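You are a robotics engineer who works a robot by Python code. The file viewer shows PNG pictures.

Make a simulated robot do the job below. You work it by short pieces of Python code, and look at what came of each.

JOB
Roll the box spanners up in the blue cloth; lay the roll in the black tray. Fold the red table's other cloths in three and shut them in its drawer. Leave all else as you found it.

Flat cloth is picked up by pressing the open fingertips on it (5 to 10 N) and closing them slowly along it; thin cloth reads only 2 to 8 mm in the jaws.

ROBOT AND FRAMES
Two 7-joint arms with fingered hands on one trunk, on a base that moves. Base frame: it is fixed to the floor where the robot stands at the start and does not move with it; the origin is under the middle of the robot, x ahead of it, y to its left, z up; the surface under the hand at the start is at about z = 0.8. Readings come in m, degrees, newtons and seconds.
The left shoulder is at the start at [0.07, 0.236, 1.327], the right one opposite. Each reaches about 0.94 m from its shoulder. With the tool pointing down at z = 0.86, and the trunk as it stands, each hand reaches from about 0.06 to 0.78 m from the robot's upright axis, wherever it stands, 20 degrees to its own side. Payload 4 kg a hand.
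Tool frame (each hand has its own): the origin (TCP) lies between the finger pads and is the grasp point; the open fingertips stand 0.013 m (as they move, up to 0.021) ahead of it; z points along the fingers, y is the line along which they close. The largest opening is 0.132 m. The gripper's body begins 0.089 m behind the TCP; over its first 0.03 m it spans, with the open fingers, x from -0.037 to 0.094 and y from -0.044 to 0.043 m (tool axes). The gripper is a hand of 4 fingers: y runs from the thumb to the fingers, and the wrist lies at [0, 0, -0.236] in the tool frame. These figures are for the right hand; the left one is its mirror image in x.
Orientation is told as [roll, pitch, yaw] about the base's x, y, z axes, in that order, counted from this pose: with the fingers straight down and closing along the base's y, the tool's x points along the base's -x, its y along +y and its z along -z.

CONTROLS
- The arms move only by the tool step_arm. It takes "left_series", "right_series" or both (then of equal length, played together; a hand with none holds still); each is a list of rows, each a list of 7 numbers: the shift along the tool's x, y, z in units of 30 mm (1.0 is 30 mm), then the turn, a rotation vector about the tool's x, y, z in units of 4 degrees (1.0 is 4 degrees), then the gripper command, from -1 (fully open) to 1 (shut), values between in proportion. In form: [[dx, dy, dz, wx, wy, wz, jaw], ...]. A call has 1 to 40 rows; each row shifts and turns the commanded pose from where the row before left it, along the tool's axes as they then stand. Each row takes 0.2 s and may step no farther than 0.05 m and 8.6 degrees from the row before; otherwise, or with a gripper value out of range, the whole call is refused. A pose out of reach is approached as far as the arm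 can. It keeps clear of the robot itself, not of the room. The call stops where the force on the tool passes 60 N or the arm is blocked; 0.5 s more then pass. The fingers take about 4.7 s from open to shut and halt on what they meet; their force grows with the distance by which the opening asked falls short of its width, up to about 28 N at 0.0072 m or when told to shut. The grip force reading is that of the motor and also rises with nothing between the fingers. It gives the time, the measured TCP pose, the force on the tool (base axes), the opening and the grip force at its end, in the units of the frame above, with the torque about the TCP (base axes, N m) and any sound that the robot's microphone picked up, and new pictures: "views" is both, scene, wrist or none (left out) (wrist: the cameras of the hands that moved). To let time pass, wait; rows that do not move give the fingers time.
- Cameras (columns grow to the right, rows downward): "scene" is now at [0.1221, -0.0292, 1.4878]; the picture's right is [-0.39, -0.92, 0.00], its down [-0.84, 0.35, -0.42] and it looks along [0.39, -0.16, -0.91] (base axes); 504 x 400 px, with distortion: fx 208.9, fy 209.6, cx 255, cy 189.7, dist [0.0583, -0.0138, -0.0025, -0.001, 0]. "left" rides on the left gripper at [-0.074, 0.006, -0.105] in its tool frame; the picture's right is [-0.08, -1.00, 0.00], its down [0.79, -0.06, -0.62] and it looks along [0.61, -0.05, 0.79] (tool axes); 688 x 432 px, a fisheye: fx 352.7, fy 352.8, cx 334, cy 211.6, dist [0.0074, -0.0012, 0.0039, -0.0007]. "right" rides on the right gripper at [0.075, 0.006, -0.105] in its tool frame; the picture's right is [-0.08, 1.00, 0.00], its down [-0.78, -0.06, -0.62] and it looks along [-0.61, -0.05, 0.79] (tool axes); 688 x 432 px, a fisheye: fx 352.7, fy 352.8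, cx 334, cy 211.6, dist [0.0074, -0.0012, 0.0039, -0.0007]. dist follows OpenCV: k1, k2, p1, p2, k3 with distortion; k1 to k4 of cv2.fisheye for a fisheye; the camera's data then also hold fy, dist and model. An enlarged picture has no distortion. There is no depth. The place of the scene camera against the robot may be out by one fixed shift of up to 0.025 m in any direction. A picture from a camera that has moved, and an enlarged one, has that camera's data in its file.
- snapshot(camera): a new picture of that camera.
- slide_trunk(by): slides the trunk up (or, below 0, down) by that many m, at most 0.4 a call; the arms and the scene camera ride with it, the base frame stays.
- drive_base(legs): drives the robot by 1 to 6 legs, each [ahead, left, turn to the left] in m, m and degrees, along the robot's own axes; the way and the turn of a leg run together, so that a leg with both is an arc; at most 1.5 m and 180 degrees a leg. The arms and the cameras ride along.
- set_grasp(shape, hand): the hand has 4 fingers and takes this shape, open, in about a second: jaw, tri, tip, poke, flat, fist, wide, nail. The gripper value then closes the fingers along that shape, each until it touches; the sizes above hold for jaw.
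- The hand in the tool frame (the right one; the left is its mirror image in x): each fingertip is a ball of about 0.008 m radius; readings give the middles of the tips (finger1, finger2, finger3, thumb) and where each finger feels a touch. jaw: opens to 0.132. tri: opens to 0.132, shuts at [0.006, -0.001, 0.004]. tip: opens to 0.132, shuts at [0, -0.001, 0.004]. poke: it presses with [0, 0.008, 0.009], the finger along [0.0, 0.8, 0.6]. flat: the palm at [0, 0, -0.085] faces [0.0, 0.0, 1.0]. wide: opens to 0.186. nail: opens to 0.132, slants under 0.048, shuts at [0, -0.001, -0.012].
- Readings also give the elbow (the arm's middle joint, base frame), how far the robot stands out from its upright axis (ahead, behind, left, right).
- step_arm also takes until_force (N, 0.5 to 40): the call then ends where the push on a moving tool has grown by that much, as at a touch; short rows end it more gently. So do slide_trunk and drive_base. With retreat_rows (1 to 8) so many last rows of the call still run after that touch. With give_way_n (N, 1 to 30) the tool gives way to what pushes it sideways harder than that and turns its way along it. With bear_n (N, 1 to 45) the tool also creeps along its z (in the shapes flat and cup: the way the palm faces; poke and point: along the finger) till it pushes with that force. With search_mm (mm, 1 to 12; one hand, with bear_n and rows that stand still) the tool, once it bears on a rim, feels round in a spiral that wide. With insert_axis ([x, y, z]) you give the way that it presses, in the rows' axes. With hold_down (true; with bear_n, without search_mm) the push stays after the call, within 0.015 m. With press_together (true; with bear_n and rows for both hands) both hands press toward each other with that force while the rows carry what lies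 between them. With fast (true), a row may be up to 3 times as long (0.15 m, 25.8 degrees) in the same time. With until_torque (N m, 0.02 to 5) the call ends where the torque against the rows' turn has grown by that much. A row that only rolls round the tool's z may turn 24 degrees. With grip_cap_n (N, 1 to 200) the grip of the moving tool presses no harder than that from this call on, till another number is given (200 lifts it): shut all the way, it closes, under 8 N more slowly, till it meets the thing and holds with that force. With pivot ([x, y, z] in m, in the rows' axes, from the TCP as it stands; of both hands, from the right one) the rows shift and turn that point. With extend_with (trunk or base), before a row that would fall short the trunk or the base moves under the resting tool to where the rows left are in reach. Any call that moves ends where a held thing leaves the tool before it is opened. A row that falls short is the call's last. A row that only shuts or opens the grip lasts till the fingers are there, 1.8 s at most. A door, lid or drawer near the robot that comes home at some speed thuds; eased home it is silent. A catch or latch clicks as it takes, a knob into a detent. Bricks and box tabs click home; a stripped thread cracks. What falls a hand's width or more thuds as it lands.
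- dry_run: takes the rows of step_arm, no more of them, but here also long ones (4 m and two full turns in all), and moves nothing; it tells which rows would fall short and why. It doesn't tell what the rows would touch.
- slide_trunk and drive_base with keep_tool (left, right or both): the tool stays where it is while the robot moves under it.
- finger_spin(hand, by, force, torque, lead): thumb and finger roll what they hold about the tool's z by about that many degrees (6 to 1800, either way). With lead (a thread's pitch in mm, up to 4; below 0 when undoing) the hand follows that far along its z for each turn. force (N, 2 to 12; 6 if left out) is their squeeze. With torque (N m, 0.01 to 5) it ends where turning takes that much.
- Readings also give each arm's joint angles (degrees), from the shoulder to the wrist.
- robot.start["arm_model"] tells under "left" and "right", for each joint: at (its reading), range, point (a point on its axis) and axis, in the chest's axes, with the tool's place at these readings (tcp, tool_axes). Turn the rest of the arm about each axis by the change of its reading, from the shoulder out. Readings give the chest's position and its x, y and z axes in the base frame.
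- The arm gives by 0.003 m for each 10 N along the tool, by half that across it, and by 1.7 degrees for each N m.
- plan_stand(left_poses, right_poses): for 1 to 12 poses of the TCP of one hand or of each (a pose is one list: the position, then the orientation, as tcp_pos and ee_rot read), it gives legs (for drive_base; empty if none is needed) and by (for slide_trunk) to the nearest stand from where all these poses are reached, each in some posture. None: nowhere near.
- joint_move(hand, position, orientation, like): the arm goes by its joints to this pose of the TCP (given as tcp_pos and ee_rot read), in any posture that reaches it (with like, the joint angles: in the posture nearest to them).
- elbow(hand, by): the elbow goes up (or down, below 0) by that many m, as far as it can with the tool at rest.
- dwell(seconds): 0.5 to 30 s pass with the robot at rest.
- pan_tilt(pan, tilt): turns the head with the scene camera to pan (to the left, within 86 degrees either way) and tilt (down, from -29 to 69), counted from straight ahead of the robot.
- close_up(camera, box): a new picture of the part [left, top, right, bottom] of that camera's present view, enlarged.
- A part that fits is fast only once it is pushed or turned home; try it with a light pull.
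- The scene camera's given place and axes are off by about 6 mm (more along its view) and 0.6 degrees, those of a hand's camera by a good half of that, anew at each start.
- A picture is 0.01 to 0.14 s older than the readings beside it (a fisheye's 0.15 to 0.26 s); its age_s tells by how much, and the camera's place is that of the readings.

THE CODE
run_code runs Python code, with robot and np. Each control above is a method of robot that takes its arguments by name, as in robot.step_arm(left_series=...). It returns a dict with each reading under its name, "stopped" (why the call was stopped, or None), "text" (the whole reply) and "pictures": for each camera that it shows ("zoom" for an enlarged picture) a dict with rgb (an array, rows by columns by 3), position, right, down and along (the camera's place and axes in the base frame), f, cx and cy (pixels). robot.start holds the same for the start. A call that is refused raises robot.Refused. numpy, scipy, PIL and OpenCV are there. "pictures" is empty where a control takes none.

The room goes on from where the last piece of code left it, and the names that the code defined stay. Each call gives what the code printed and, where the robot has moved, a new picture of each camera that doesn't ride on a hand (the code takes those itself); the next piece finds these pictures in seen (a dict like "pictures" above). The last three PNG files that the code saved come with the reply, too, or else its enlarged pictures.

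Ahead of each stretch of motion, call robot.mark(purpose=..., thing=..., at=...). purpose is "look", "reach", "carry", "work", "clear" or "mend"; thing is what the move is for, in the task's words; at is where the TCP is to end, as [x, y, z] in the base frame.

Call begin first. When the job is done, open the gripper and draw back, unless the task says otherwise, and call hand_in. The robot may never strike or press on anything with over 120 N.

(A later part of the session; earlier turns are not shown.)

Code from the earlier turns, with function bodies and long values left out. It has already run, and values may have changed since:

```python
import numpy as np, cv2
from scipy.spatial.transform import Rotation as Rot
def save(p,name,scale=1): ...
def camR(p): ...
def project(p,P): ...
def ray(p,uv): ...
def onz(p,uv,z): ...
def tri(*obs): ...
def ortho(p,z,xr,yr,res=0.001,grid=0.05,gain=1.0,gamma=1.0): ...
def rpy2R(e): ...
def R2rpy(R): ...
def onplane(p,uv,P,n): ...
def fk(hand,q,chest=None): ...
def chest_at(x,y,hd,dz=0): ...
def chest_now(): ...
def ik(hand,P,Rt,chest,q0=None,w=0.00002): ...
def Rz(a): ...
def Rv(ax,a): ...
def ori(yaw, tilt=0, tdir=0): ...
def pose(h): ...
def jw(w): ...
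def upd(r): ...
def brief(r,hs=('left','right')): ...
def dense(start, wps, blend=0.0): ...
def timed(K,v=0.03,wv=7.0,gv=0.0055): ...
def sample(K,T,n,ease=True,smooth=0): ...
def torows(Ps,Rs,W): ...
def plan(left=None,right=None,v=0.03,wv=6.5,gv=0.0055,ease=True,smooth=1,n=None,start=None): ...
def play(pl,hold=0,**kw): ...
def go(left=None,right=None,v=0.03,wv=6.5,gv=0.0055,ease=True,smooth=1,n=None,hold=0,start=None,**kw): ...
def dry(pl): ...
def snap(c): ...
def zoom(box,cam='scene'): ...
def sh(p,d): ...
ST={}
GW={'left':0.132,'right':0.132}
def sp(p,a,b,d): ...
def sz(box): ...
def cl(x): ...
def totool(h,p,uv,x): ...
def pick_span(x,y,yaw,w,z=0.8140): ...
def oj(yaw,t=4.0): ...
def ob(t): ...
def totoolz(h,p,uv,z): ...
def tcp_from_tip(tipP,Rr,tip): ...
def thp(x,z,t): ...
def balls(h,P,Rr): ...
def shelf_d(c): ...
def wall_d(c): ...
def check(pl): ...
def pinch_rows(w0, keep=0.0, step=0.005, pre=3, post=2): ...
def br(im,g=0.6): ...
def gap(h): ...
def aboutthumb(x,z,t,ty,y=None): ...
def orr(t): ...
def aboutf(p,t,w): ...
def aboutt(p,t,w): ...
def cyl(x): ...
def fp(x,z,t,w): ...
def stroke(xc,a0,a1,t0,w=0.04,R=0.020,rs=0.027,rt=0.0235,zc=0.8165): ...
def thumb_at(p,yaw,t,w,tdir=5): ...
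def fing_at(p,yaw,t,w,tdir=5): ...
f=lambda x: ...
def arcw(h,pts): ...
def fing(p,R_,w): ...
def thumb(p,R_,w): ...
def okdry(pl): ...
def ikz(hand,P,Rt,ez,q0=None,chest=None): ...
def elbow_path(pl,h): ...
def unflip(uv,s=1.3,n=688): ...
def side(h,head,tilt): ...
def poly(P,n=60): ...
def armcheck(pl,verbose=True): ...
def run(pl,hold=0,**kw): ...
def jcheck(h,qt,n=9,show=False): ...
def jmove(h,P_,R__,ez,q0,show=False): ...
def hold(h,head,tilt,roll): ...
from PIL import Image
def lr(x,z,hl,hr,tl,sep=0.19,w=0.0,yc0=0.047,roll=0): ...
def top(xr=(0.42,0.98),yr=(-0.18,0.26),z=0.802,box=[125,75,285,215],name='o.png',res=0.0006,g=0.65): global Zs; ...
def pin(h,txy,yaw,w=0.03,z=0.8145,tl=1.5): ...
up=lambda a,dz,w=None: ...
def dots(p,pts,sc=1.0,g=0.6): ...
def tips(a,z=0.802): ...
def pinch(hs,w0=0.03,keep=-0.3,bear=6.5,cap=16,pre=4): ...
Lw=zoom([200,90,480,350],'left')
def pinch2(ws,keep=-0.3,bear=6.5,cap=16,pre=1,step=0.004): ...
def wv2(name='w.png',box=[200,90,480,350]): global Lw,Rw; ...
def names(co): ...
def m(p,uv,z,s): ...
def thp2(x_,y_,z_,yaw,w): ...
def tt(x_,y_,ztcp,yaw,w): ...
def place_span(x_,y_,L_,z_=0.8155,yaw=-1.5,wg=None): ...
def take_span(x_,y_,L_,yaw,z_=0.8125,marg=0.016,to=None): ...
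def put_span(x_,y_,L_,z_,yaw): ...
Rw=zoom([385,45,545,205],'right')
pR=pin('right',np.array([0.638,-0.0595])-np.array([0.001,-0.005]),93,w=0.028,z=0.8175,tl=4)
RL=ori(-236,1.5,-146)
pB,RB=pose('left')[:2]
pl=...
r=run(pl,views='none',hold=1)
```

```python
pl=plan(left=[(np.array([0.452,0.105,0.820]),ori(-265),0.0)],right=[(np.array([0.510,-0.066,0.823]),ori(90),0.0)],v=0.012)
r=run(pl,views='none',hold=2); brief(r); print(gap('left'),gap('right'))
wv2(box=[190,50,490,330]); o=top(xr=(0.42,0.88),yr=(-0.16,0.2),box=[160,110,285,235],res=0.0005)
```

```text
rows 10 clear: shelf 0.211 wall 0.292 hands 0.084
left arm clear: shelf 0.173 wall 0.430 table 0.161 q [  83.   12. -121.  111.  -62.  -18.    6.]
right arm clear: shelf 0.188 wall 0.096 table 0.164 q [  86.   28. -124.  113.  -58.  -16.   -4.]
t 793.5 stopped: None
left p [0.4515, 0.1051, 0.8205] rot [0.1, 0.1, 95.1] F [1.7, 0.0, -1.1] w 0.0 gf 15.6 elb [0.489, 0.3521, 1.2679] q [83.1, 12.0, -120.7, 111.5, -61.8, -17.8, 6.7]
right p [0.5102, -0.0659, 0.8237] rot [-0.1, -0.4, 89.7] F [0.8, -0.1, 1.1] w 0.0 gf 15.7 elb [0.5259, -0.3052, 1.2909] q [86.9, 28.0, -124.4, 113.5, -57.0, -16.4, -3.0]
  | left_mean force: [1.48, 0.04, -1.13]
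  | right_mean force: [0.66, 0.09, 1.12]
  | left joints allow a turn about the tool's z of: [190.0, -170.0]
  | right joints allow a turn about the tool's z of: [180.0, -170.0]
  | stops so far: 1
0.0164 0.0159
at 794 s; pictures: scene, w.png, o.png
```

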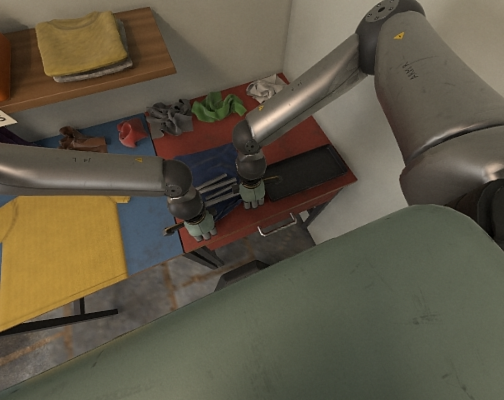

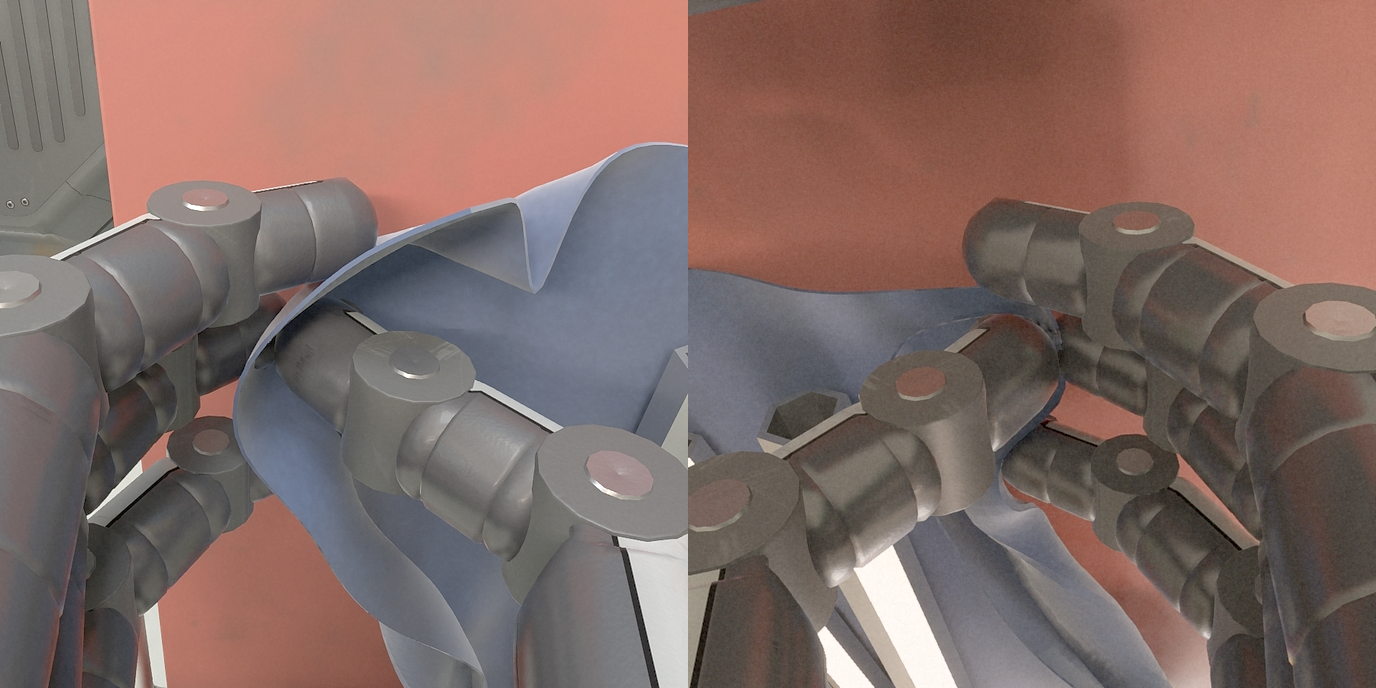

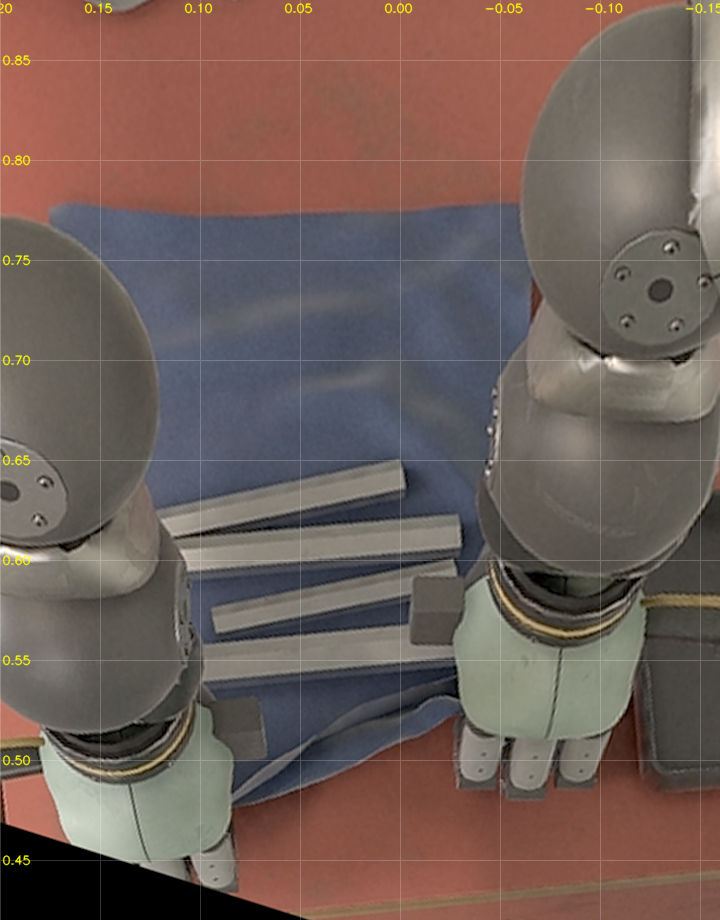

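```python
robot.mark(purpose='work',thing='blue cloth',at=[0.63,0.02,0.84])
RL=ori(-265); RR=ori(92)
pl=plan(left=[(np.array([0.475,0.107,0.865]),RL,0.0),(np.array([0.53,0.11,0.903]),RL,0.0),(np.array([0.57,0.112,0.908]),RL,0.0)],right=[(np.array([0.522,-0.066,0.845]),RR,0.0),(np.array([0.555,-0.064,0.866]),RR,0.0),(np.array([0.578,-0.063,0.87]),RR,0.0)],v=0.012)
r=run(pl,views='none',hold=2); brief(r); print(gap('left'),gap('right'))
wv2(box=[130,50,490,380]); o=top(xr=(0.42,0.88),yr=(-0.16,0.2),box=[160,110,285,235],res=0.0005)
```

```text
rows 16 clear: shelf 0.181 wall 0.295 hands 0.085
left arm clear: shelf 0.172 wall 0.415 table 0.162 q [  94.   13. -115.   99.  -66.    0.   -5.]
right arm clear: shelf 0.186 wall 0.094 table 0.165 q [  93.   27. -122.  106.  -60.   -5.  -11.]
t 797.3 stopped: None
left p [0.5703, 0.1113, 0.9076] rot [0.1, 0.0, 95.0] F [0.0, 0.8, -1.4] w 0.0 gf 16.0 elb [0.4921, 0.3602, 1.3372] q [93.8, 13.6, -114.1, 99.8, -66.4, -0.4, -4.9]
right p [0.578, -0.0632, 0.8693] rot [0.0, 0.1, 92.0] F [0.5, 0.0, 0.8] w 0.0 gf 16.1 elb [0.528, -0.3028, 1.3251] q [92.6, 27.8, -120.9, 106.4, -60.8, -6.0, -10.3]
  | left_mean force: [0.04, 0.75, -1.27]
  | right_mean force: [0.5, -0.08, 0.76]
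  | left joints allow a turn about the tool's z of: [180.0, -180.0]
  | right joints allow a turn about the tool's z of: [190.0, -170.0]
  | stops so far: 1
0.0169 0.0159
at 798 s; pictures: scene, w.png, o.png
```

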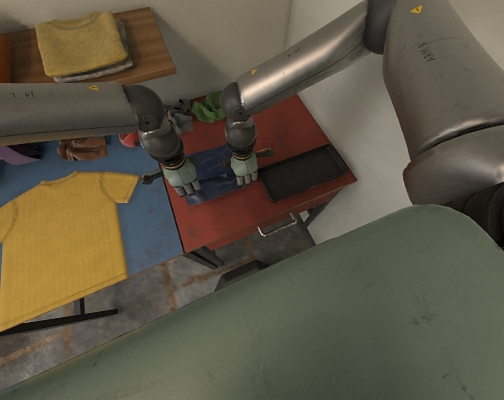

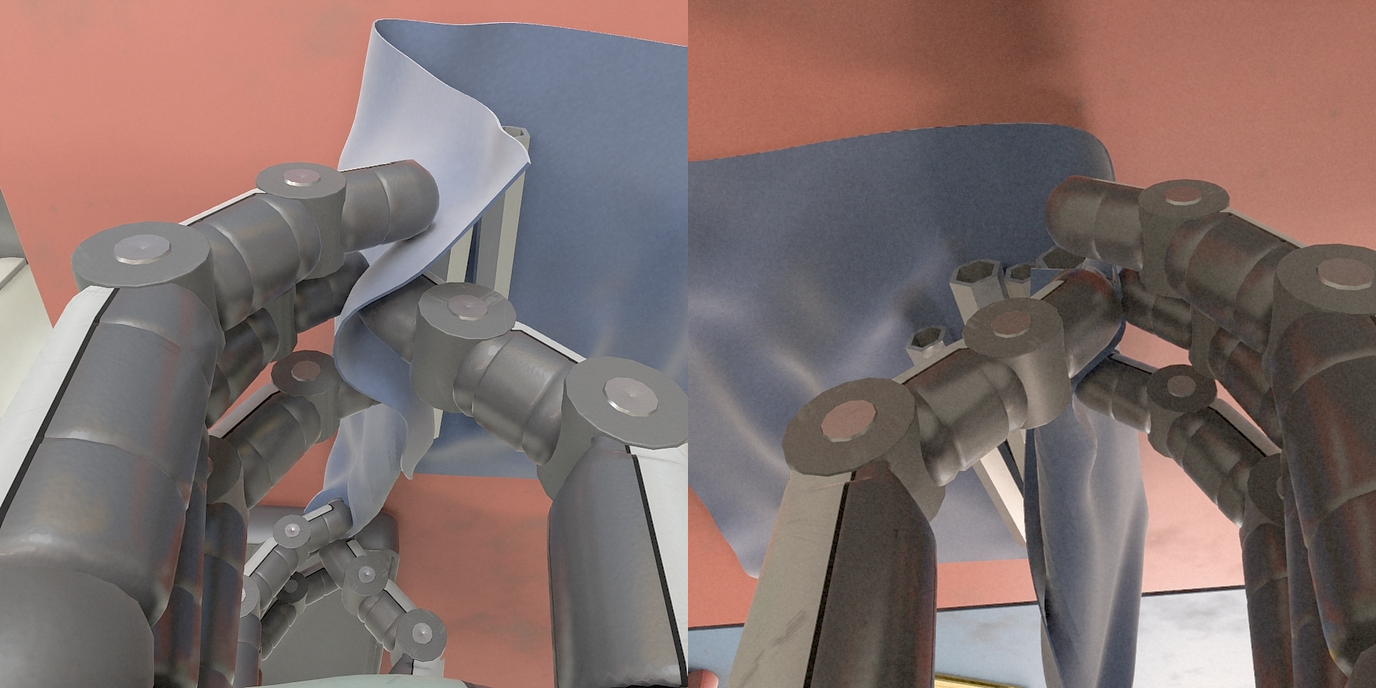

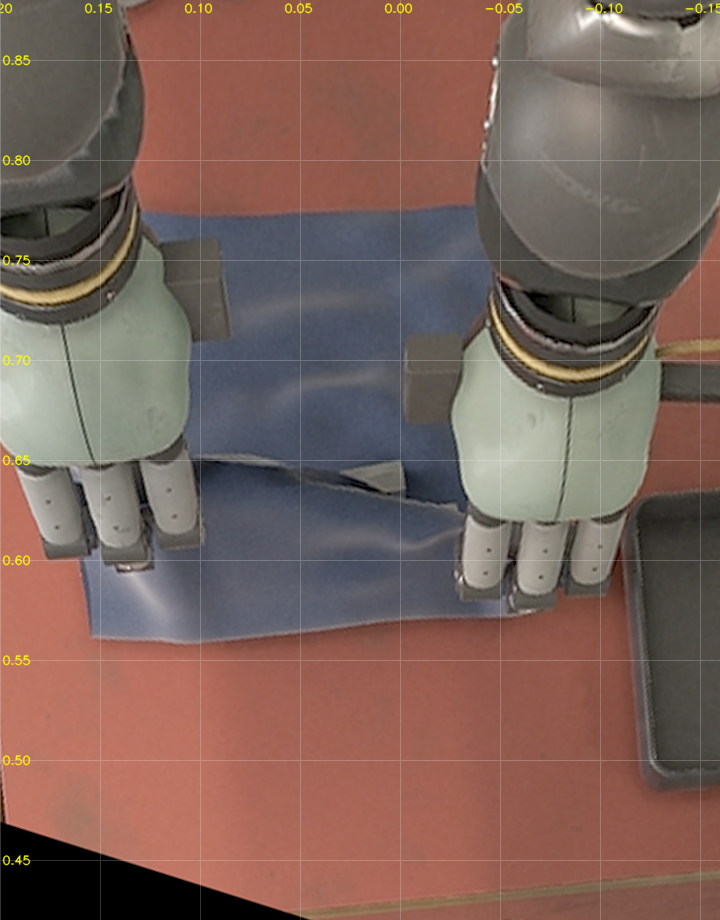

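```python
pl=plan(left=[(np.array([0.615,0.114,0.892]),RL,0.0),(np.array([0.645,0.116,0.862]),RL,0.0),(np.array([0.654,0.117,0.838]),RL,0.0)],right=[(np.array([0.602,-0.062,0.864]),RR,0.0),(np.array([0.620,-0.061,0.851]),RR,0.0),(np.array([0.626,-0.061,0.839]),RR,0.0)],v=0.012)
r=run(pl,views='none',hold=2); brief(r); print(gap('left'),gap('right'))
wv2(box=[130,30,490,360]); o=top(xr=(0.42,0.88),yr=(-0.16,0.2),box=[160,110,285,235],res=0.0005)
```

```text
rows 12 clear: shelf 0.100 wall 0.292 hands 0.084
left arm clear: shelf 0.084 wall 0.338 table 0.179 q [  87.    5. -120.   72.  -60.    6.  -21.]
right arm clear: shelf 0.143 wall 0.098 table 0.180 q [  89.   24. -122.   92.  -57.   -2.  -19.]
t 803.1 stopped: None
left p [0.6536, 0.1171, 0.8379] rot [-0.4, -0.2, 94.9] F [-0.3, 0.4, -1.0] w 0.0 gf 16.0 elb [0.499, 0.3131, 1.2939] q [87.2, 5.6, -120.6, 73.8, -59.5, 4.9, -19.9]
right p [0.6254, -0.0608, 0.8394] rot [0.0, 0.1, 92.0] F [0.5, 0.1, 1.1] w 0.0 gf 15.8 elb [0.5339, -0.2811, 1.309] q [90.0, 23.9, -122.9, 93.5, -57.2, -2.2, -17.7]
  | left_mean force: [-0.13, 0.28, -1.13]
  | right_mean force: [0.54, 0.05, 0.9]
  | left joints allow a turn about the tool's z of: [170.0, -210.0]
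  | right joints allow a turn about the tool's z of: [200.0, -160.0]
  | stops so far: 1
0.0169 0.0159
at 803 s; pictures: scene, w.png, o.png
```

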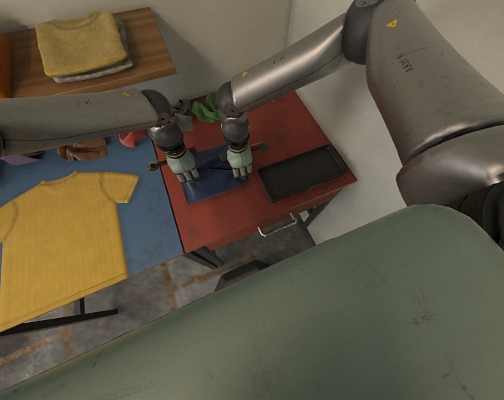

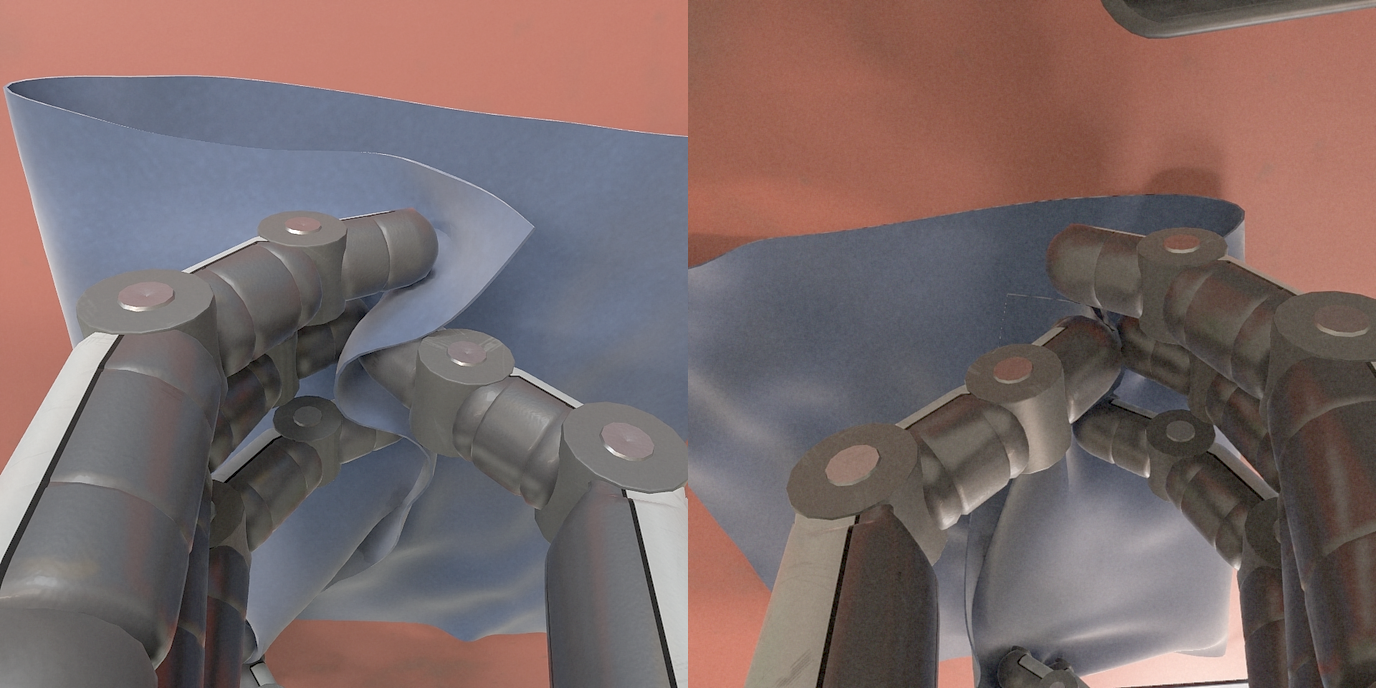

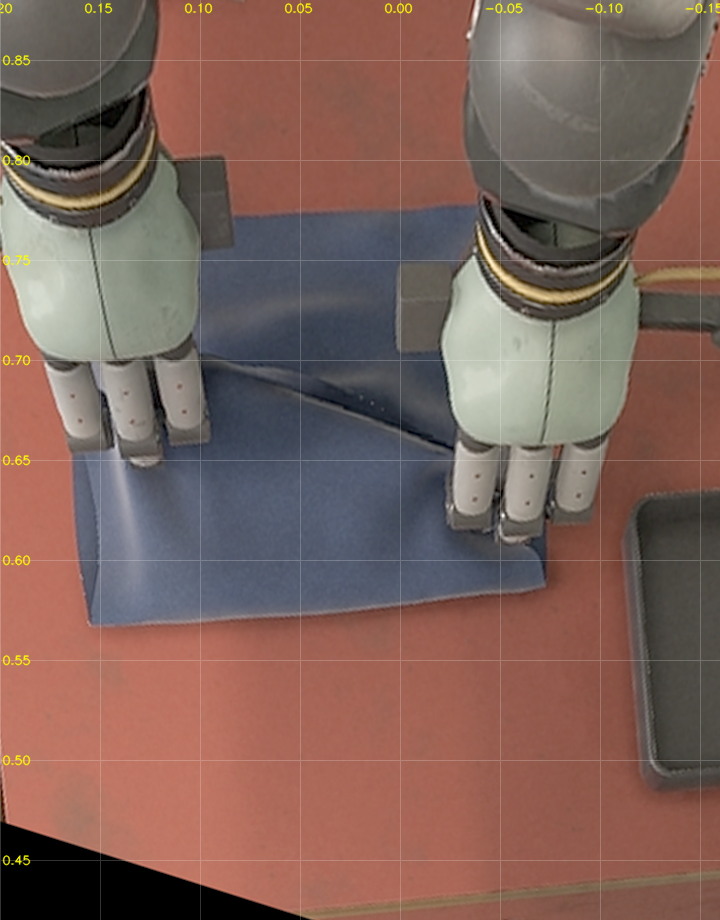

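```python
robot.mark(purpose='reach',thing='blue cloth',at=[0.763,0.05,0.84])
pl=plan(left=[(np.array([0.654,0.117,0.838]),RL,0.028),(np.array([0.656,0.120,0.872]),RL,0.03),(np.array([0.715,0.14,0.868]),ori(-222),0.03),(np.array([0.758,0.143,0.845]),ori(-180),0.03)],
        right=[(np.array([0.626,-0.061,0.839]),RR,0.028),(np.array([0.628,-0.062,0.872]),RR,0.03),(np.array([0.70,-0.058,0.868]),ori(46),0.03),(np.array([0.764,-0.04,0.845]),ori(0),0.03)],v=0.02)
r=run(pl,views='none',hold=2); brief(r)
wv2(box=[130,30,490,360]); o=top(xr=(0.42,0.88),yr=(-0.16,0.2),box=[160,110,285,235],res=0.0005)
```

```text
rows 23 clear: shelf -0.001 wall 0.243 hands 0.085
Traceback (most recent call last):
  File "code268", line 4, in <module>
    r=run(pl,views='none',hold=2); brief(r)
  File "code148", line 23, in run
    c=check(pl); assert min(c)>0.002,'clearance'; assert armcheck(pl)>0.005,'arm clearance'; assert okdry(pl),'reach'
                        ^^^^^^^^^^^^
AssertionError: clearance
at 803 s; pictures: none, as the robot has not moved
```

```python
pl=plan(left=[(np.array([0.654,0.117,0.838]),RL,0.028),(np.array([0.656,0.120,0.872]),RL,0.03),(np.array([0.715,0.14,0.868]),ori(-222,6,0),0.03),(np.array([0.758,0.143,0.842]),ori(-180,7,0),0.03)],
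        right=[(np.array([0.626,-0.061,0.839]),RR,0.028),(np.array([0.628,-0.062,0.872]),RR,0.03),(np.array([0.70,-0.058,0.868]),ori(46),0.03),(np.array([0.764,-0.04,0.845]),ori(0),0.03)],v=0.02)
r=run(pl,views='none',hold=2); brief(r)
wv2(box=[130,30,490,360]); o=top(xr=(0.42,0.88),yr=(-0.16,0.2),box=[160,110,285,235],res=0.0005)
```

```text
rows 23 clear: shelf 0.026 wall 0.254 hands 0.085
left arm clear: shelf 0.010 wall 0.261 table 0.179 q [  78.    2. -106.   45.  -65.   -2.   40.]
right arm clear: shelf 0.036 wall 0.114 table 0.181 q [  80.    8. -109.   45.  -68.    7.   45.]
t 808.7 stopped: None
left p [0.7591, 0.1438, 0.8422] rot [0.3, 6.8, -179.9] F [-0.3, 0.6, -1.0] w 0.0274 gf 0.0 elb [0.493, 0.292, 1.246] q [77.9, 2.8, -103.3, 45.8, -66.0, -3.4, 39.3]
right p [0.7643, -0.0392, 0.8446] rot [-0.2, 0.0, 0.3] F [0.4, -0.5, 1.0] w 0.0306 gf 0.0 elb [0.539, -0.189, 1.259] q [80.4, 9.2, -108.2, 46.6, -69.0, 5.9, 45.0]
  | left_mean force: [-0.17, 0.62, -1.13]
  | right_mean force: [0.7, -0.44, 0.96]
  | left joints allow a turn about the tool's z of: [240.0, -280.0]
  | right joints allow a turn about the tool's z of: [150.0, -240.0]
  | stops so far: 1
at 809 s; pictures: scene, w.png, o.png
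```

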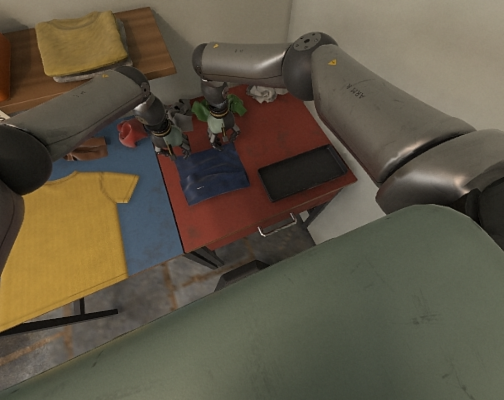

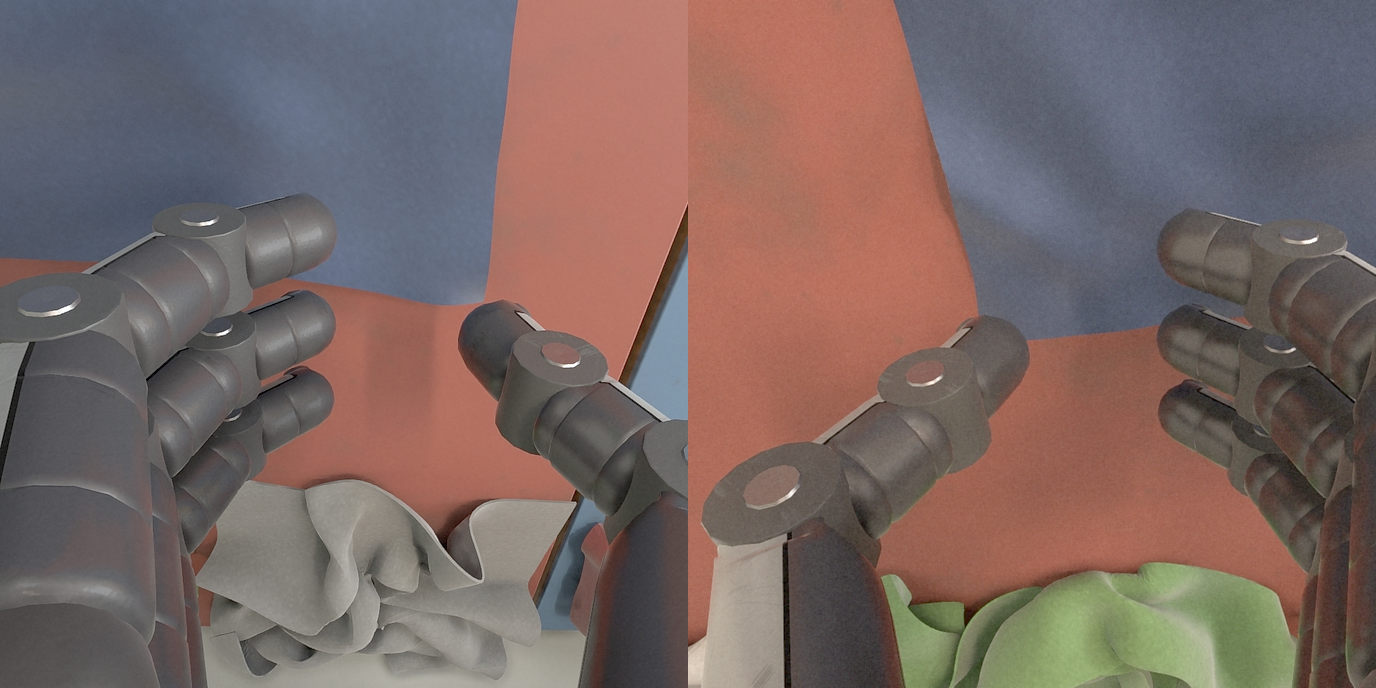

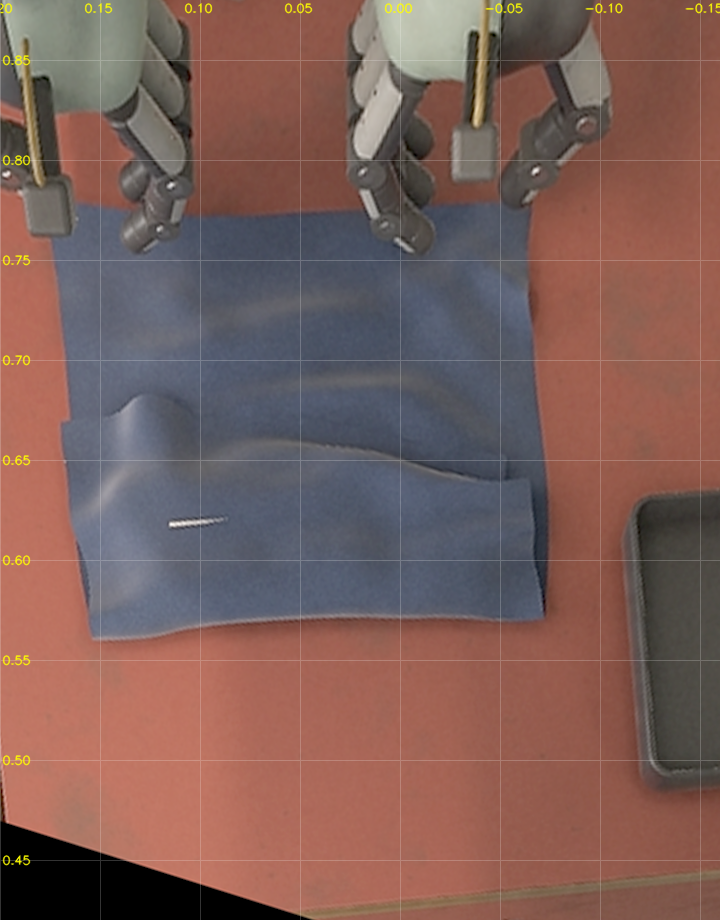

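```python
print('L',[f(onz(Lw,uv,0.798)) for uv in ((487,298),(440,305),(290,283),(0,258),(505,100))])
print('R',[f(onz(Rw,uv,0.802)) for uv in ((290,316),(345,340),(470,326),(260,200),(205,0))])
```

```text
L [[0.7724, 0.1701, 0.798], [0.7763, 0.156, 0.798], [0.7721, 0.1095, 0.798], [0.7707, 0.0243, 0.798], [0.7155, 0.1636, 0.798]]
R [[0.7768, -0.0752, 0.802], [0.7869, -0.0593, 0.802], [0.7845, -0.0192, 0.802], [0.7401, -0.0761, 0.802], [0.6952, -0.0779, 0.802]]
at 809 s; pictures: none, as the robot has not moved
```

```python
pL=pin('left',(0.7625,0.159),-180,w=0.03,z=0.8125,tl=1.5); pR=pin('right',np.array([0.775,-0.064])-np.array([0.001,-0.005]),2,w=0.03,z=0.8165,tl=2.5)
robot.mark(purpose='reach',thing='blue cloth',at=f(pR[0]))
pl=plan(left=[up(pL,0.008),pL],right=[up(pR,0.008),pR],v=0.012); r=run(pl,views='none'); brief(r)
r=pinch2({'left':0.03,'right':0.03},pre=3,keep=0.0,bear=6); wv2()
```

```text
rows 5 clear: shelf 0.015 wall 0.239 hands 0.088
left arm clear: shelf -0.008 wall 0.233 table 0.154 q [  76.  -15. -143.   19.  -53.   39.   49.]
right arm clear: shelf 0.034 wall 0.215 table 0.158 q [  77.    5. -111.   36.  -64.   12.   38.]
Traceback (most recent call last):
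  File "code271", line 3, in <module>
    pl=plan(left=[up(pL,0.008),pL],right=[up(pR,0.008),pR],v=0.012); r=run(pl,views='none'); brief(r)
                                                                       ~~~^^^^^^^^^^^^^^^^^
  File "code148", line 23, in run
    c=check(pl); assert min(c)>0.002,'clearance'; assert armcheck(pl)>0.005,'arm clearance'; assert okdry(pl),'reach'
                                                         ^^^^^^^^^^^^^^^^^^
AssertionError: arm clearance
at 809 s; pictures: none, as the robot has not moved
```

```python
RL=Rot.from_euler('y',-4,degrees=True).as_matrix()@ori(-180,1.5,-90); print(RL[:,2])
pL=(np.array([0.7615,0.1345,0.813]),RL,0.03)
pl=plan(left=[up(pL,0.008),pL],right=[up(pR,0.008),pR],v=0.012); r=run(pl,views='none'); brief(r)
r=pinch2({'left':0.03,'right':0.03},pre=3,keep=0.0,bear=6); wv2()
```

```text
[ 0.0697 -0.0262 -0.9972]
rows 5 clear: shelf 0.023 wall 0.244 hands 0.089
left arm clear: shelf -0.007 wall 0.249 table 0.154 q [  74.   -8. -110.   25.  -64.    8.   32.]
right arm clear: shelf 0.034 wall 0.215 table 0.158 q [  77.    5. -111.   36.  -64.   12.   38.]
Traceback (most recent call last):
  File "code272", line 3, in <module>
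    pl=plan(left=[up(pL,0.008),pL],right=[up(pR,0.008),pR],v=0.012); r=run(pl,views='none'); brief(r)
                                                                       ~~~^^^^^^^^^^^^^^^^^
  File "code148", line 23, in run
    c=check(pl); assert min(c)>0.002,'clearance'; assert armcheck(pl)>0.005,'arm clearance'; assert okdry(pl),'reach'
                                                         ^^^^^^^^^^^^^^^^^^
AssertionError: arm clearance
at 809 s; pictures: none, as the robot has not moved
```

```python
def armpts(h,P_,R__):
    q,e,ea,el=ik(h,P_,R__,chest_now(),np.array(ST[h+'_joint angles'],float),w=0.00005); pts=fk(h,q,chest_now())[2]
    print(np.round(q),[(i,f(pts[i]),round(float(shelf_d(pts[i])),3)) for i in (3,4,5,6)])
armpts('left',*pose('left')[:2]); armpts('left',pL[0]+np.array([0,0,0.008]),RL); armpts('left',pL[0],RL)
Z=zoom([70,40,190,140]); Image.fromarray(br(Z['rgb'])).resize((1008,792),Image.LANCZOS).save('z.png')
```

```text
[  78.    2. -104.   44.  -66.   -3.   39.] [(3, [0.4956, 0.2875, 1.244], 0.304), (4, [0.7241, 0.1483, 1.155], 0.072), (5, [0.731, 0.145, 1.0769], 0.065), (6, [0.7376, 0.1447, 1.0223], 0.097)]
[  76.   -6. -109.   28.  -65.    7.   33.] [(3, [0.4903, 0.2391, 1.2302], 0.308), (4, [0.734, 0.1348, 1.1343], 0.058), (5, [0.7447, 0.1407, 1.0568], 0.066), (6, [0.7486, 0.1393, 1.0019], 0.11)]
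[  75.   -7. -111.   26.  -63.    9.   34.] [(3, [0.488, 0.2317, 1.2255], 0.309), (4, [0.7324, 0.1325, 1.1258], 0.06), (5, [0.7446, 0.1407, 1.0488], 0.072), (6, [0.7486, 0.1393, 0.9939], 0.117)]
at 809 s; pictures: z.png
```

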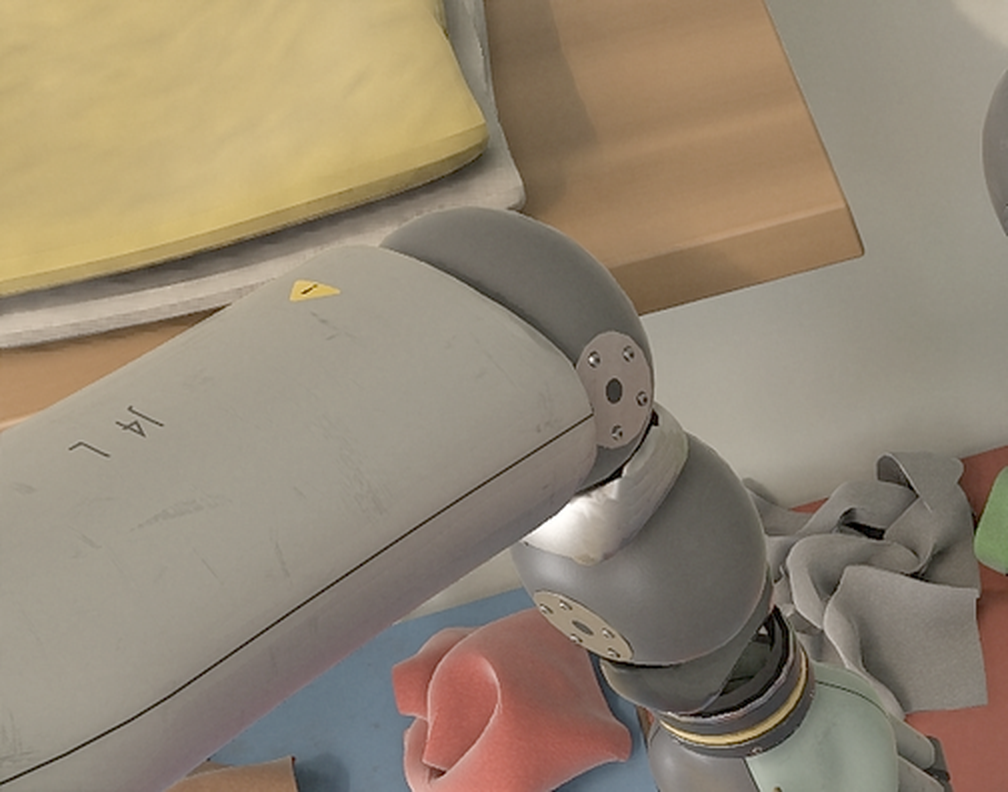

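```python
c4=np.array([0.7241,0.1483,1.155]); Zs=sz([70,40,190,140]); d=np.linalg.norm(c4-Zs['position']); print(np.array(project(Zs,c4))*2,d,Zs['f'])
for uv in ((470,207),(590,255),(652,350),(385,243)):
    o_=ray(Zs,(uv[0]/2,uv[1]/2)); dr=np.array(o_[1] if isinstance(o_,tuple) else o_); dr=dr/np.linalg.norm(dr); v_=c4-Zs['position']; print(uv,np.linalg.norm(v_-dr*(v_@dr)))
print('shelf edge',[f(m(Zs,uv,1.10,2)) for uv in ((862,254),(645,315))],[f(m(Zs,uv,1.128,2)) for uv in ((848,206),(612,262))])
```

```text
[506.4672 332.7554] 0.5953270363583683 851.9
(470, 207) 0.030453684468745627
(590, 255) 0.03177136747784284
(652, 350) 0.03650083661330606
(385, 243) 0.032144285833180936
shelf edge [[0.8061, 0.0548, 1.1], [0.798, 0.1269, 1.1]] [[0.7893, 0.0526, 1.128], [0.7852, 0.126, 1.128]]
at 809 s; pictures: 1018_zoom.png
```

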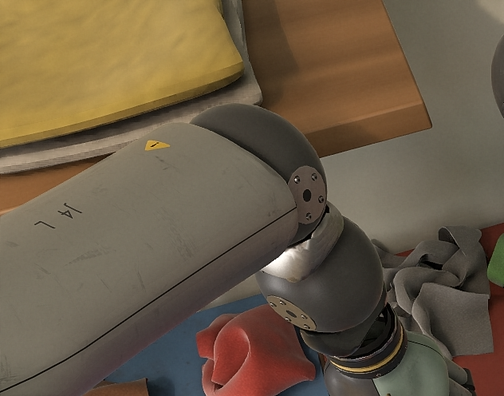

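```python
def armcheck(pl,verbose=True):
    out={}
    for h in pl:
        q=np.array(ST[h+'_joint angles'],float); ms=mw=mt=9
        idx=list(range(0,len(pl[h][0]),2))+[len(pl[h][0])-1]
        for i in idx:
            q,e,ea,el=ik(h,pl[h][0][i],pl[h][1][i],chest_now(),q,w=0.00005)
            pts=fk(h,q,chest_now())[2]
            B=[(pts[3],0.06),(pts[4],0.047),(pts[5],0.047),(pts[6],0.04)]+[(pts[3]+(pts[4]-pts[3])*s,0.05) for s in (0.3,0.6,0.8)]
            for c,r_ in B: ms=min(ms,shelf_d(c)-r_); mw=min(mw,wall_d(c)-r_); mt=min(mt,c[2]-0.8-r_)
        out[h]=(ms,mw,mt)
        if verbose: print(h,'arm clear: shelf %.3f wall %.3f table %.3f'%out[h],'q',np.round(q))
    return min(min(v) for v in out.values())
pl=plan(left=[up(pL,0.008),pL],right=[up(pR,0.008),pR],v=0.012); r=run(pl,views='none'); brief(r)
r=pinch2({'left':0.03,'right':0.03},pre=3,keep=0.0,bear=6); wv2()
```

```text
rows 5 clear: shelf 0.023 wall 0.244 hands 0.089
left arm clear: shelf 0.011 wall 0.256 table 0.154 q [  74.   -8. -110.   25.  -64.    8.   32.]
right arm clear: shelf 0.052 wall 0.215 table 0.158 q [  77.    5. -111.   36.  -64.   12.   38.]
t 810.8 stopped: stopped in row 5 (left hand): the arm was blocked; the commanded pose is now the measured one
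left p [0.7521, 0.1323, 0.8144] rot [1.3, 4.1, -180.0] F [-0.1, 0.2, 0.0] w 0.0274 gf 0.1 elb [0.4882, 0.2529, 1.2261] q [74.5, -3.5, -105.1, 32.8, -65.1, 1.8, 33.9]
right p [0.7723, -0.0405, 0.8189] rot [2.6, 0.0, 1.8] F [0.0, -0.1, 1.0] w 0.0306 gf 0.0 elb [0.5341, -0.1732, 1.2391] q [77.2, 6.3, -110.1, 37.2, -65.0, 10.7, 38.6]
  | left joints allow a turn about the tool's z of: [240.0, -270.0]
  | right joints allow a turn about the tool's z of: [160.0, -240.0]
  | the left forearm leant on something, up to 42 N
  | hardest press of base, trunk or arm so far: 34 N
  | stops so far: 2
  | stopped in row 5 (left hand): the arm was blocked; the commanded pose is now the measured one
t 814.9 stopped: stopped in row 7 (right hand): the held thing left the tool; the commanded pose is now the measured one
left p [0.7508, 0.1311, 0.809] rot [1.7, 3.7, -180.0] F [0.0, 0.7, 0.2] w 0.0108 gf 13.6 elb [0.4859, 0.247, 1.2231] q [73.9, -4.5, -105.3, 30.6, -64.9, 2.7, 32.9]
right p [0.7725, -0.0376, 0.8152] rot [2.6, -0.1, 1.9] F [0.4, 0.8, 4.2] w 0.0148 gf 0.1 elb [0.5329, -0.1689, 1.2359] q [76.8, 5.7, -110.1, 36.2, -64.7, 10.8, 38.3]
  | left_mean force: [0.52, -0.33, 5.08]
  | right_mean force: [0.39, 0.21, 4.08]
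  | left joints allow a turn about the tool's z of: [240.0, -270.0]
  | right joints allow a turn about the tool's z of: [160.0, -240.0]
  | the left forearm leant on something, up to 27 N
  | hardest press of base, trunk or arm so far: 34 N
  | stops so far: 2
  | stopped in row 7 (right hand): the held thing left the tool; the commanded pose is now the measured one
{'left': 0.0171, 'right': 0.0299}
at 815 s; hardest press of base, trunk or arm so far: 34 N; pictures: scene, w.png
```

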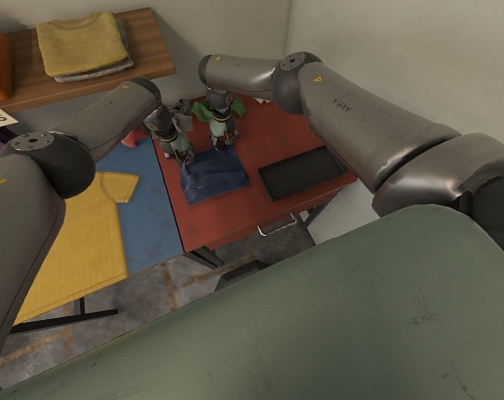

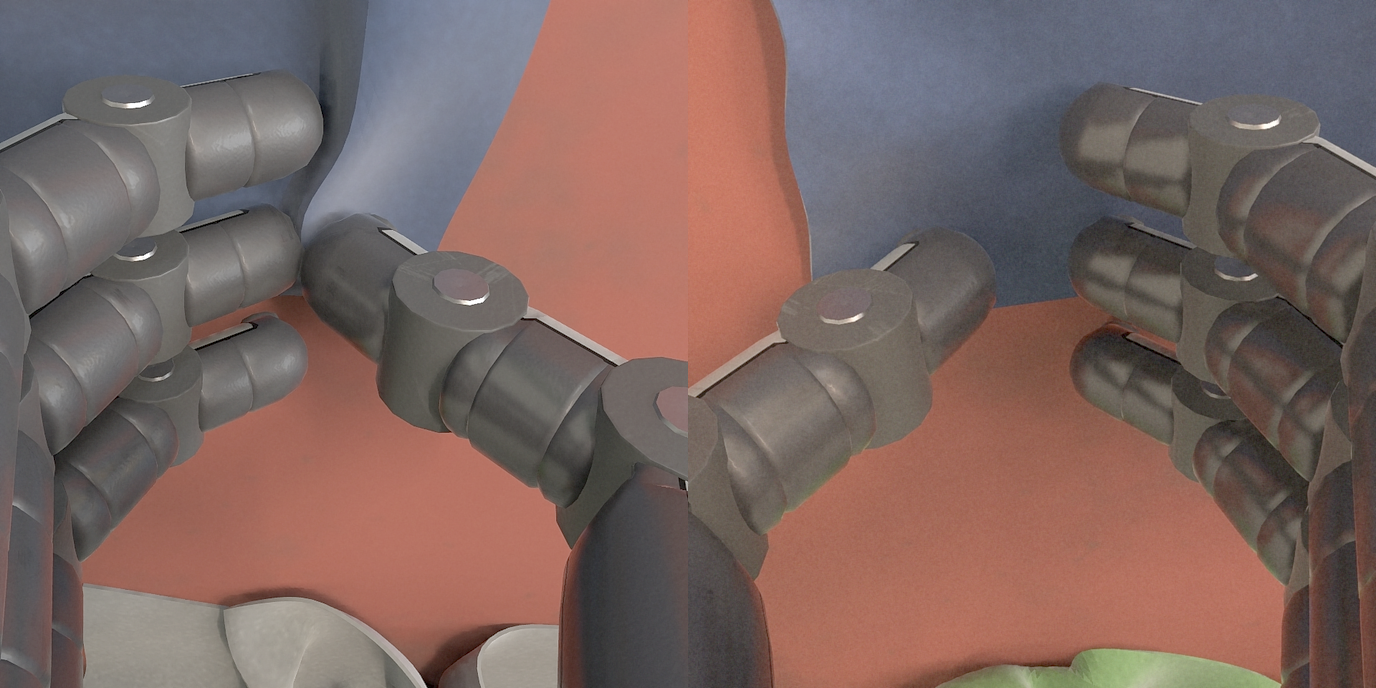

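```python
def armcheck(pl,verbose=True,skip=0):
    out={}
    for h in pl:
        q=np.array(ST[h+'_joint angles'],float); ms=mw=mt=9
        idx=list(range(0,len(pl[h][0]),2))+[len(pl[h][0])-1]
        for i in idx:
            q,e,ea,el=ik(h,pl[h][0][i],pl[h][1][i],chest_now(),q,w=0.00005)
            if i<skip: continue
            pts=fk(h,q,chest_now())[2]
            B=[(pts[3],0.06),(pts[4],0.07),(pts[5],0.055),(pts[6],0.04)]+[(pts[3]+(pts[4]-pts[3])*s,0.055) for s in (0.3,0.6,0.8)]
            for c,r_ in B: ms=min(ms,shelf_d(c)-r_); mw=min(mw,wall_d(c)-r_); mt=min(mt,c[2]-0.8-r_)
        out[h]=(ms,mw,mt)
        if verbose: print(h,'arm clear: shelf %.3f wall %.3f table %.3f'%out[h],'q',np.round(q))
    return min(min(v) for v in out.values())
def run(pl,hold=0,skip=0,**kw):
    c=check(pl); assert min(c)>0.002,'clearance'; assert armcheck(pl,skip=skip)>0.005,'arm clearance'; assert okdry(pl),'reach'
    r=play(pl,hold,**kw)
    if r.get('stopped') and 'blocked' in r['stopped']: brief(r); raise RuntimeError('blocked')
    return r
armpts('left',*pose('left')[:2])
robot.mark(purpose='mend',thing='blue cloth',at=[0.746,0.131,0.817])
RL=Rot.from_euler('y',-10,degrees=True).as_matrix()@ori(-180,1.5,-90); GW['left']=0.0108
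pl=plan(left=[(np.array([0.746,0.131,0.817]),RL,0.0)],n=4)
r=run(pl,views='none',hold=2,skip=3); brief(r); print(gap('left')); wv2()
```

```text
[  74.   -6. -106.   27.  -65.    4.   32.] [(3, [0.4838, 0.2383, 1.2209], 0.311), (4, [0.7273, 0.1354, 1.1228], 0.065), (5, [0.7354, 0.1381, 1.0448], 0.081), (6, [0.7391, 0.1364, 0.9899], 0.125)]
rows 4 clear: shelf 0.041 wall 0.258 hands 0.085
left arm clear: shelf 0.021 wall 0.278 table 0.156 q [  75.    5. -103.   51.  -61.   -8.   41.]
t 817.8 stopped: None
left p [0.7473, 0.1307, 0.8162] rot [1.5, 10.2, -179.9] F [-0.5, 0.5, -1.4] w 0.0 gf 16.5 elb [0.4861, 0.309, 1.2259] q [74.4, 5.7, -101.8, 52.6, -61.3, -10.2, 41.3]
right p [0.774, -0.0379, 0.8167] rot [2.4, 0.0, 1.9] F [0.2, -0.1, 8.3] w 0.0148 gf 0.1 elb [0.5331, -0.1701, 1.2379] q [77.1, 5.9, -110.0, 36.8, -65.0, 10.4, 38.6]
  | left_mean force: [-0.22, 0.55, -1.16]
  | right_mean force: [0.15, 0.42, 8.68]
  | left joints allow a turn about the tool's z of: [240.0, -270.0]
  | the left forearm leant on something, up to 14 N
  | hardest press of base, trunk or arm so far: 34 N
  | stops so far: 2
0.0134
at 818 s; hardest press of base, trunk or arm so far: 34 N; pictures: scene, w.png
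```

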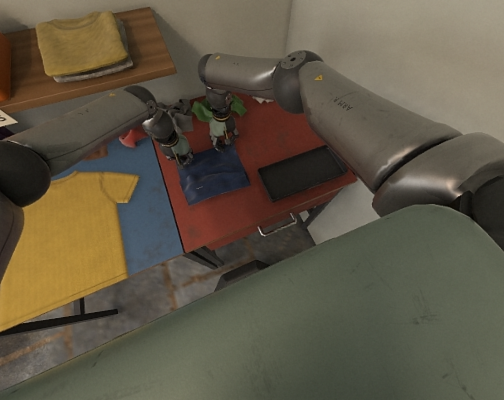

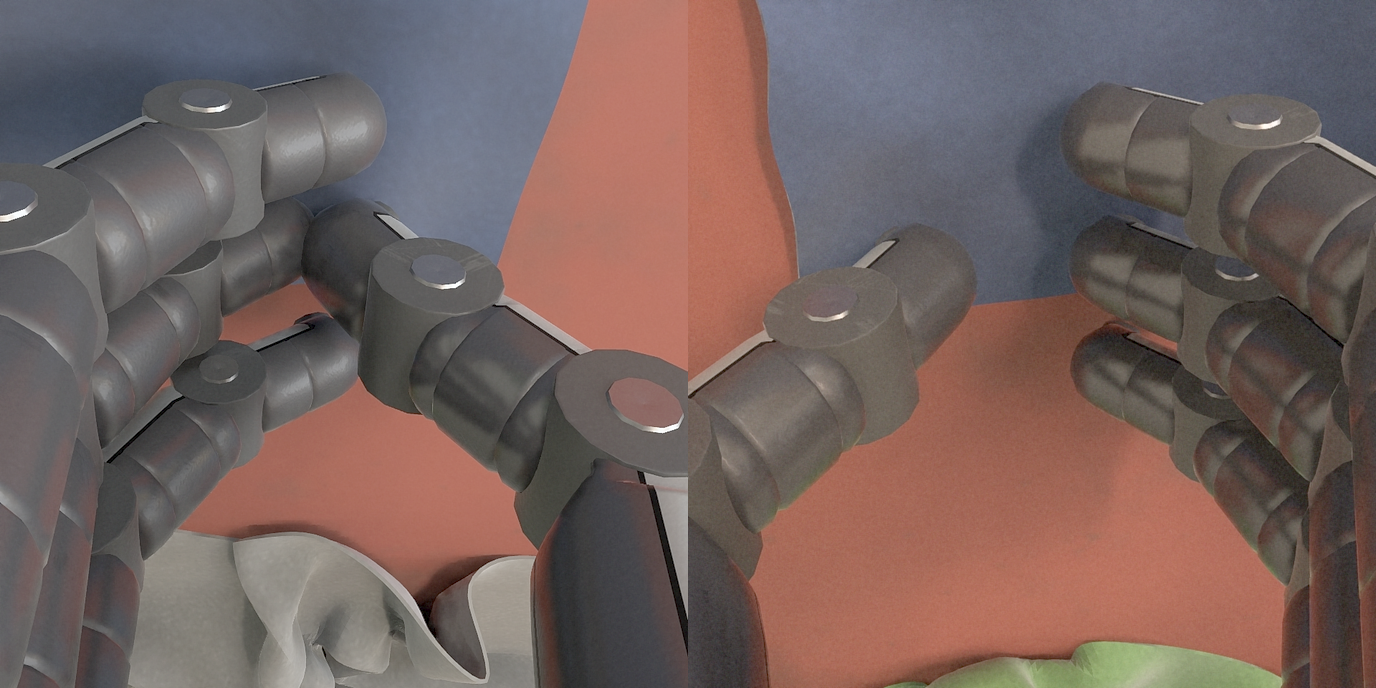

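```python
GW['right']=0.0148
pA,RA=pose('right')[:2]
RL=Rot.from_euler('y',-9,degrees=True).as_matrix()@ori(-180,1.5,-90); RR=ori(2,1.5,92)
robot.mark(purpose='mend',thing='blue cloth',at=[0.772,-0.04,0.816])
pl=plan(left=[(np.array([0.746,0.131,0.824]),RL,0.0),(np.array([0.745,0.134,0.828]),RL,0.03)],right=[(pA+np.array([0,0,0.008]),RA,0.0148),(np.array([0.772,-0.041,0.828]),RR,0.03)],v=0.01)
r=run(pl,views='none',hold=2); brief(r); wv2()
```

```text
rows 9 clear: shelf 0.051 wall 0.244 hands 0.088
left arm clear: shelf 0.016 wall 0.273 table 0.155 q [  75.    6. -101.   52.  -63.   -9.   41.]
right arm clear: shelf 0.028 wall 0.227 table 0.158 q [  78.    6. -110.   38.  -66.   10.   39.]
t 820.6 stopped: None
left p [0.7454, 0.134, 0.8282] rot [1.4, 8.8, -179.9] F [-0.3, 0.5, -1.3] w 0.031 gf 0.1 elb [0.488, 0.313, 1.2329] q [75.5, 6.3, -100.9, 53.5, -63.7, -9.3, 41.6]
right p [0.7712, -0.042, 0.8239] rot [1.5, 0.0, 1.9] F [0.4, -0.4, 0.9] w 0.0292 gf 0.1 elb [0.535, -0.1809, 1.2439] q [78.0, 7.7, -109.0, 40.7, -66.2, 8.4, 39.9]
  | left_mean force: [-0.21, 0.53, -1.23]
  | right_mean force: [0.42, -0.48, 0.87]
  | left joints allow a turn about the tool's z of: [240.0, -270.0]
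  | right joints allow a turn about the tool's z of: [160.0, -240.0]
  | hardest press of base, trunk or arm so far: 34 N
  | stops so far: 2
at 821 s; hardest press of base, trunk or arm so far: 34 N; pictures: scene, w.png
```

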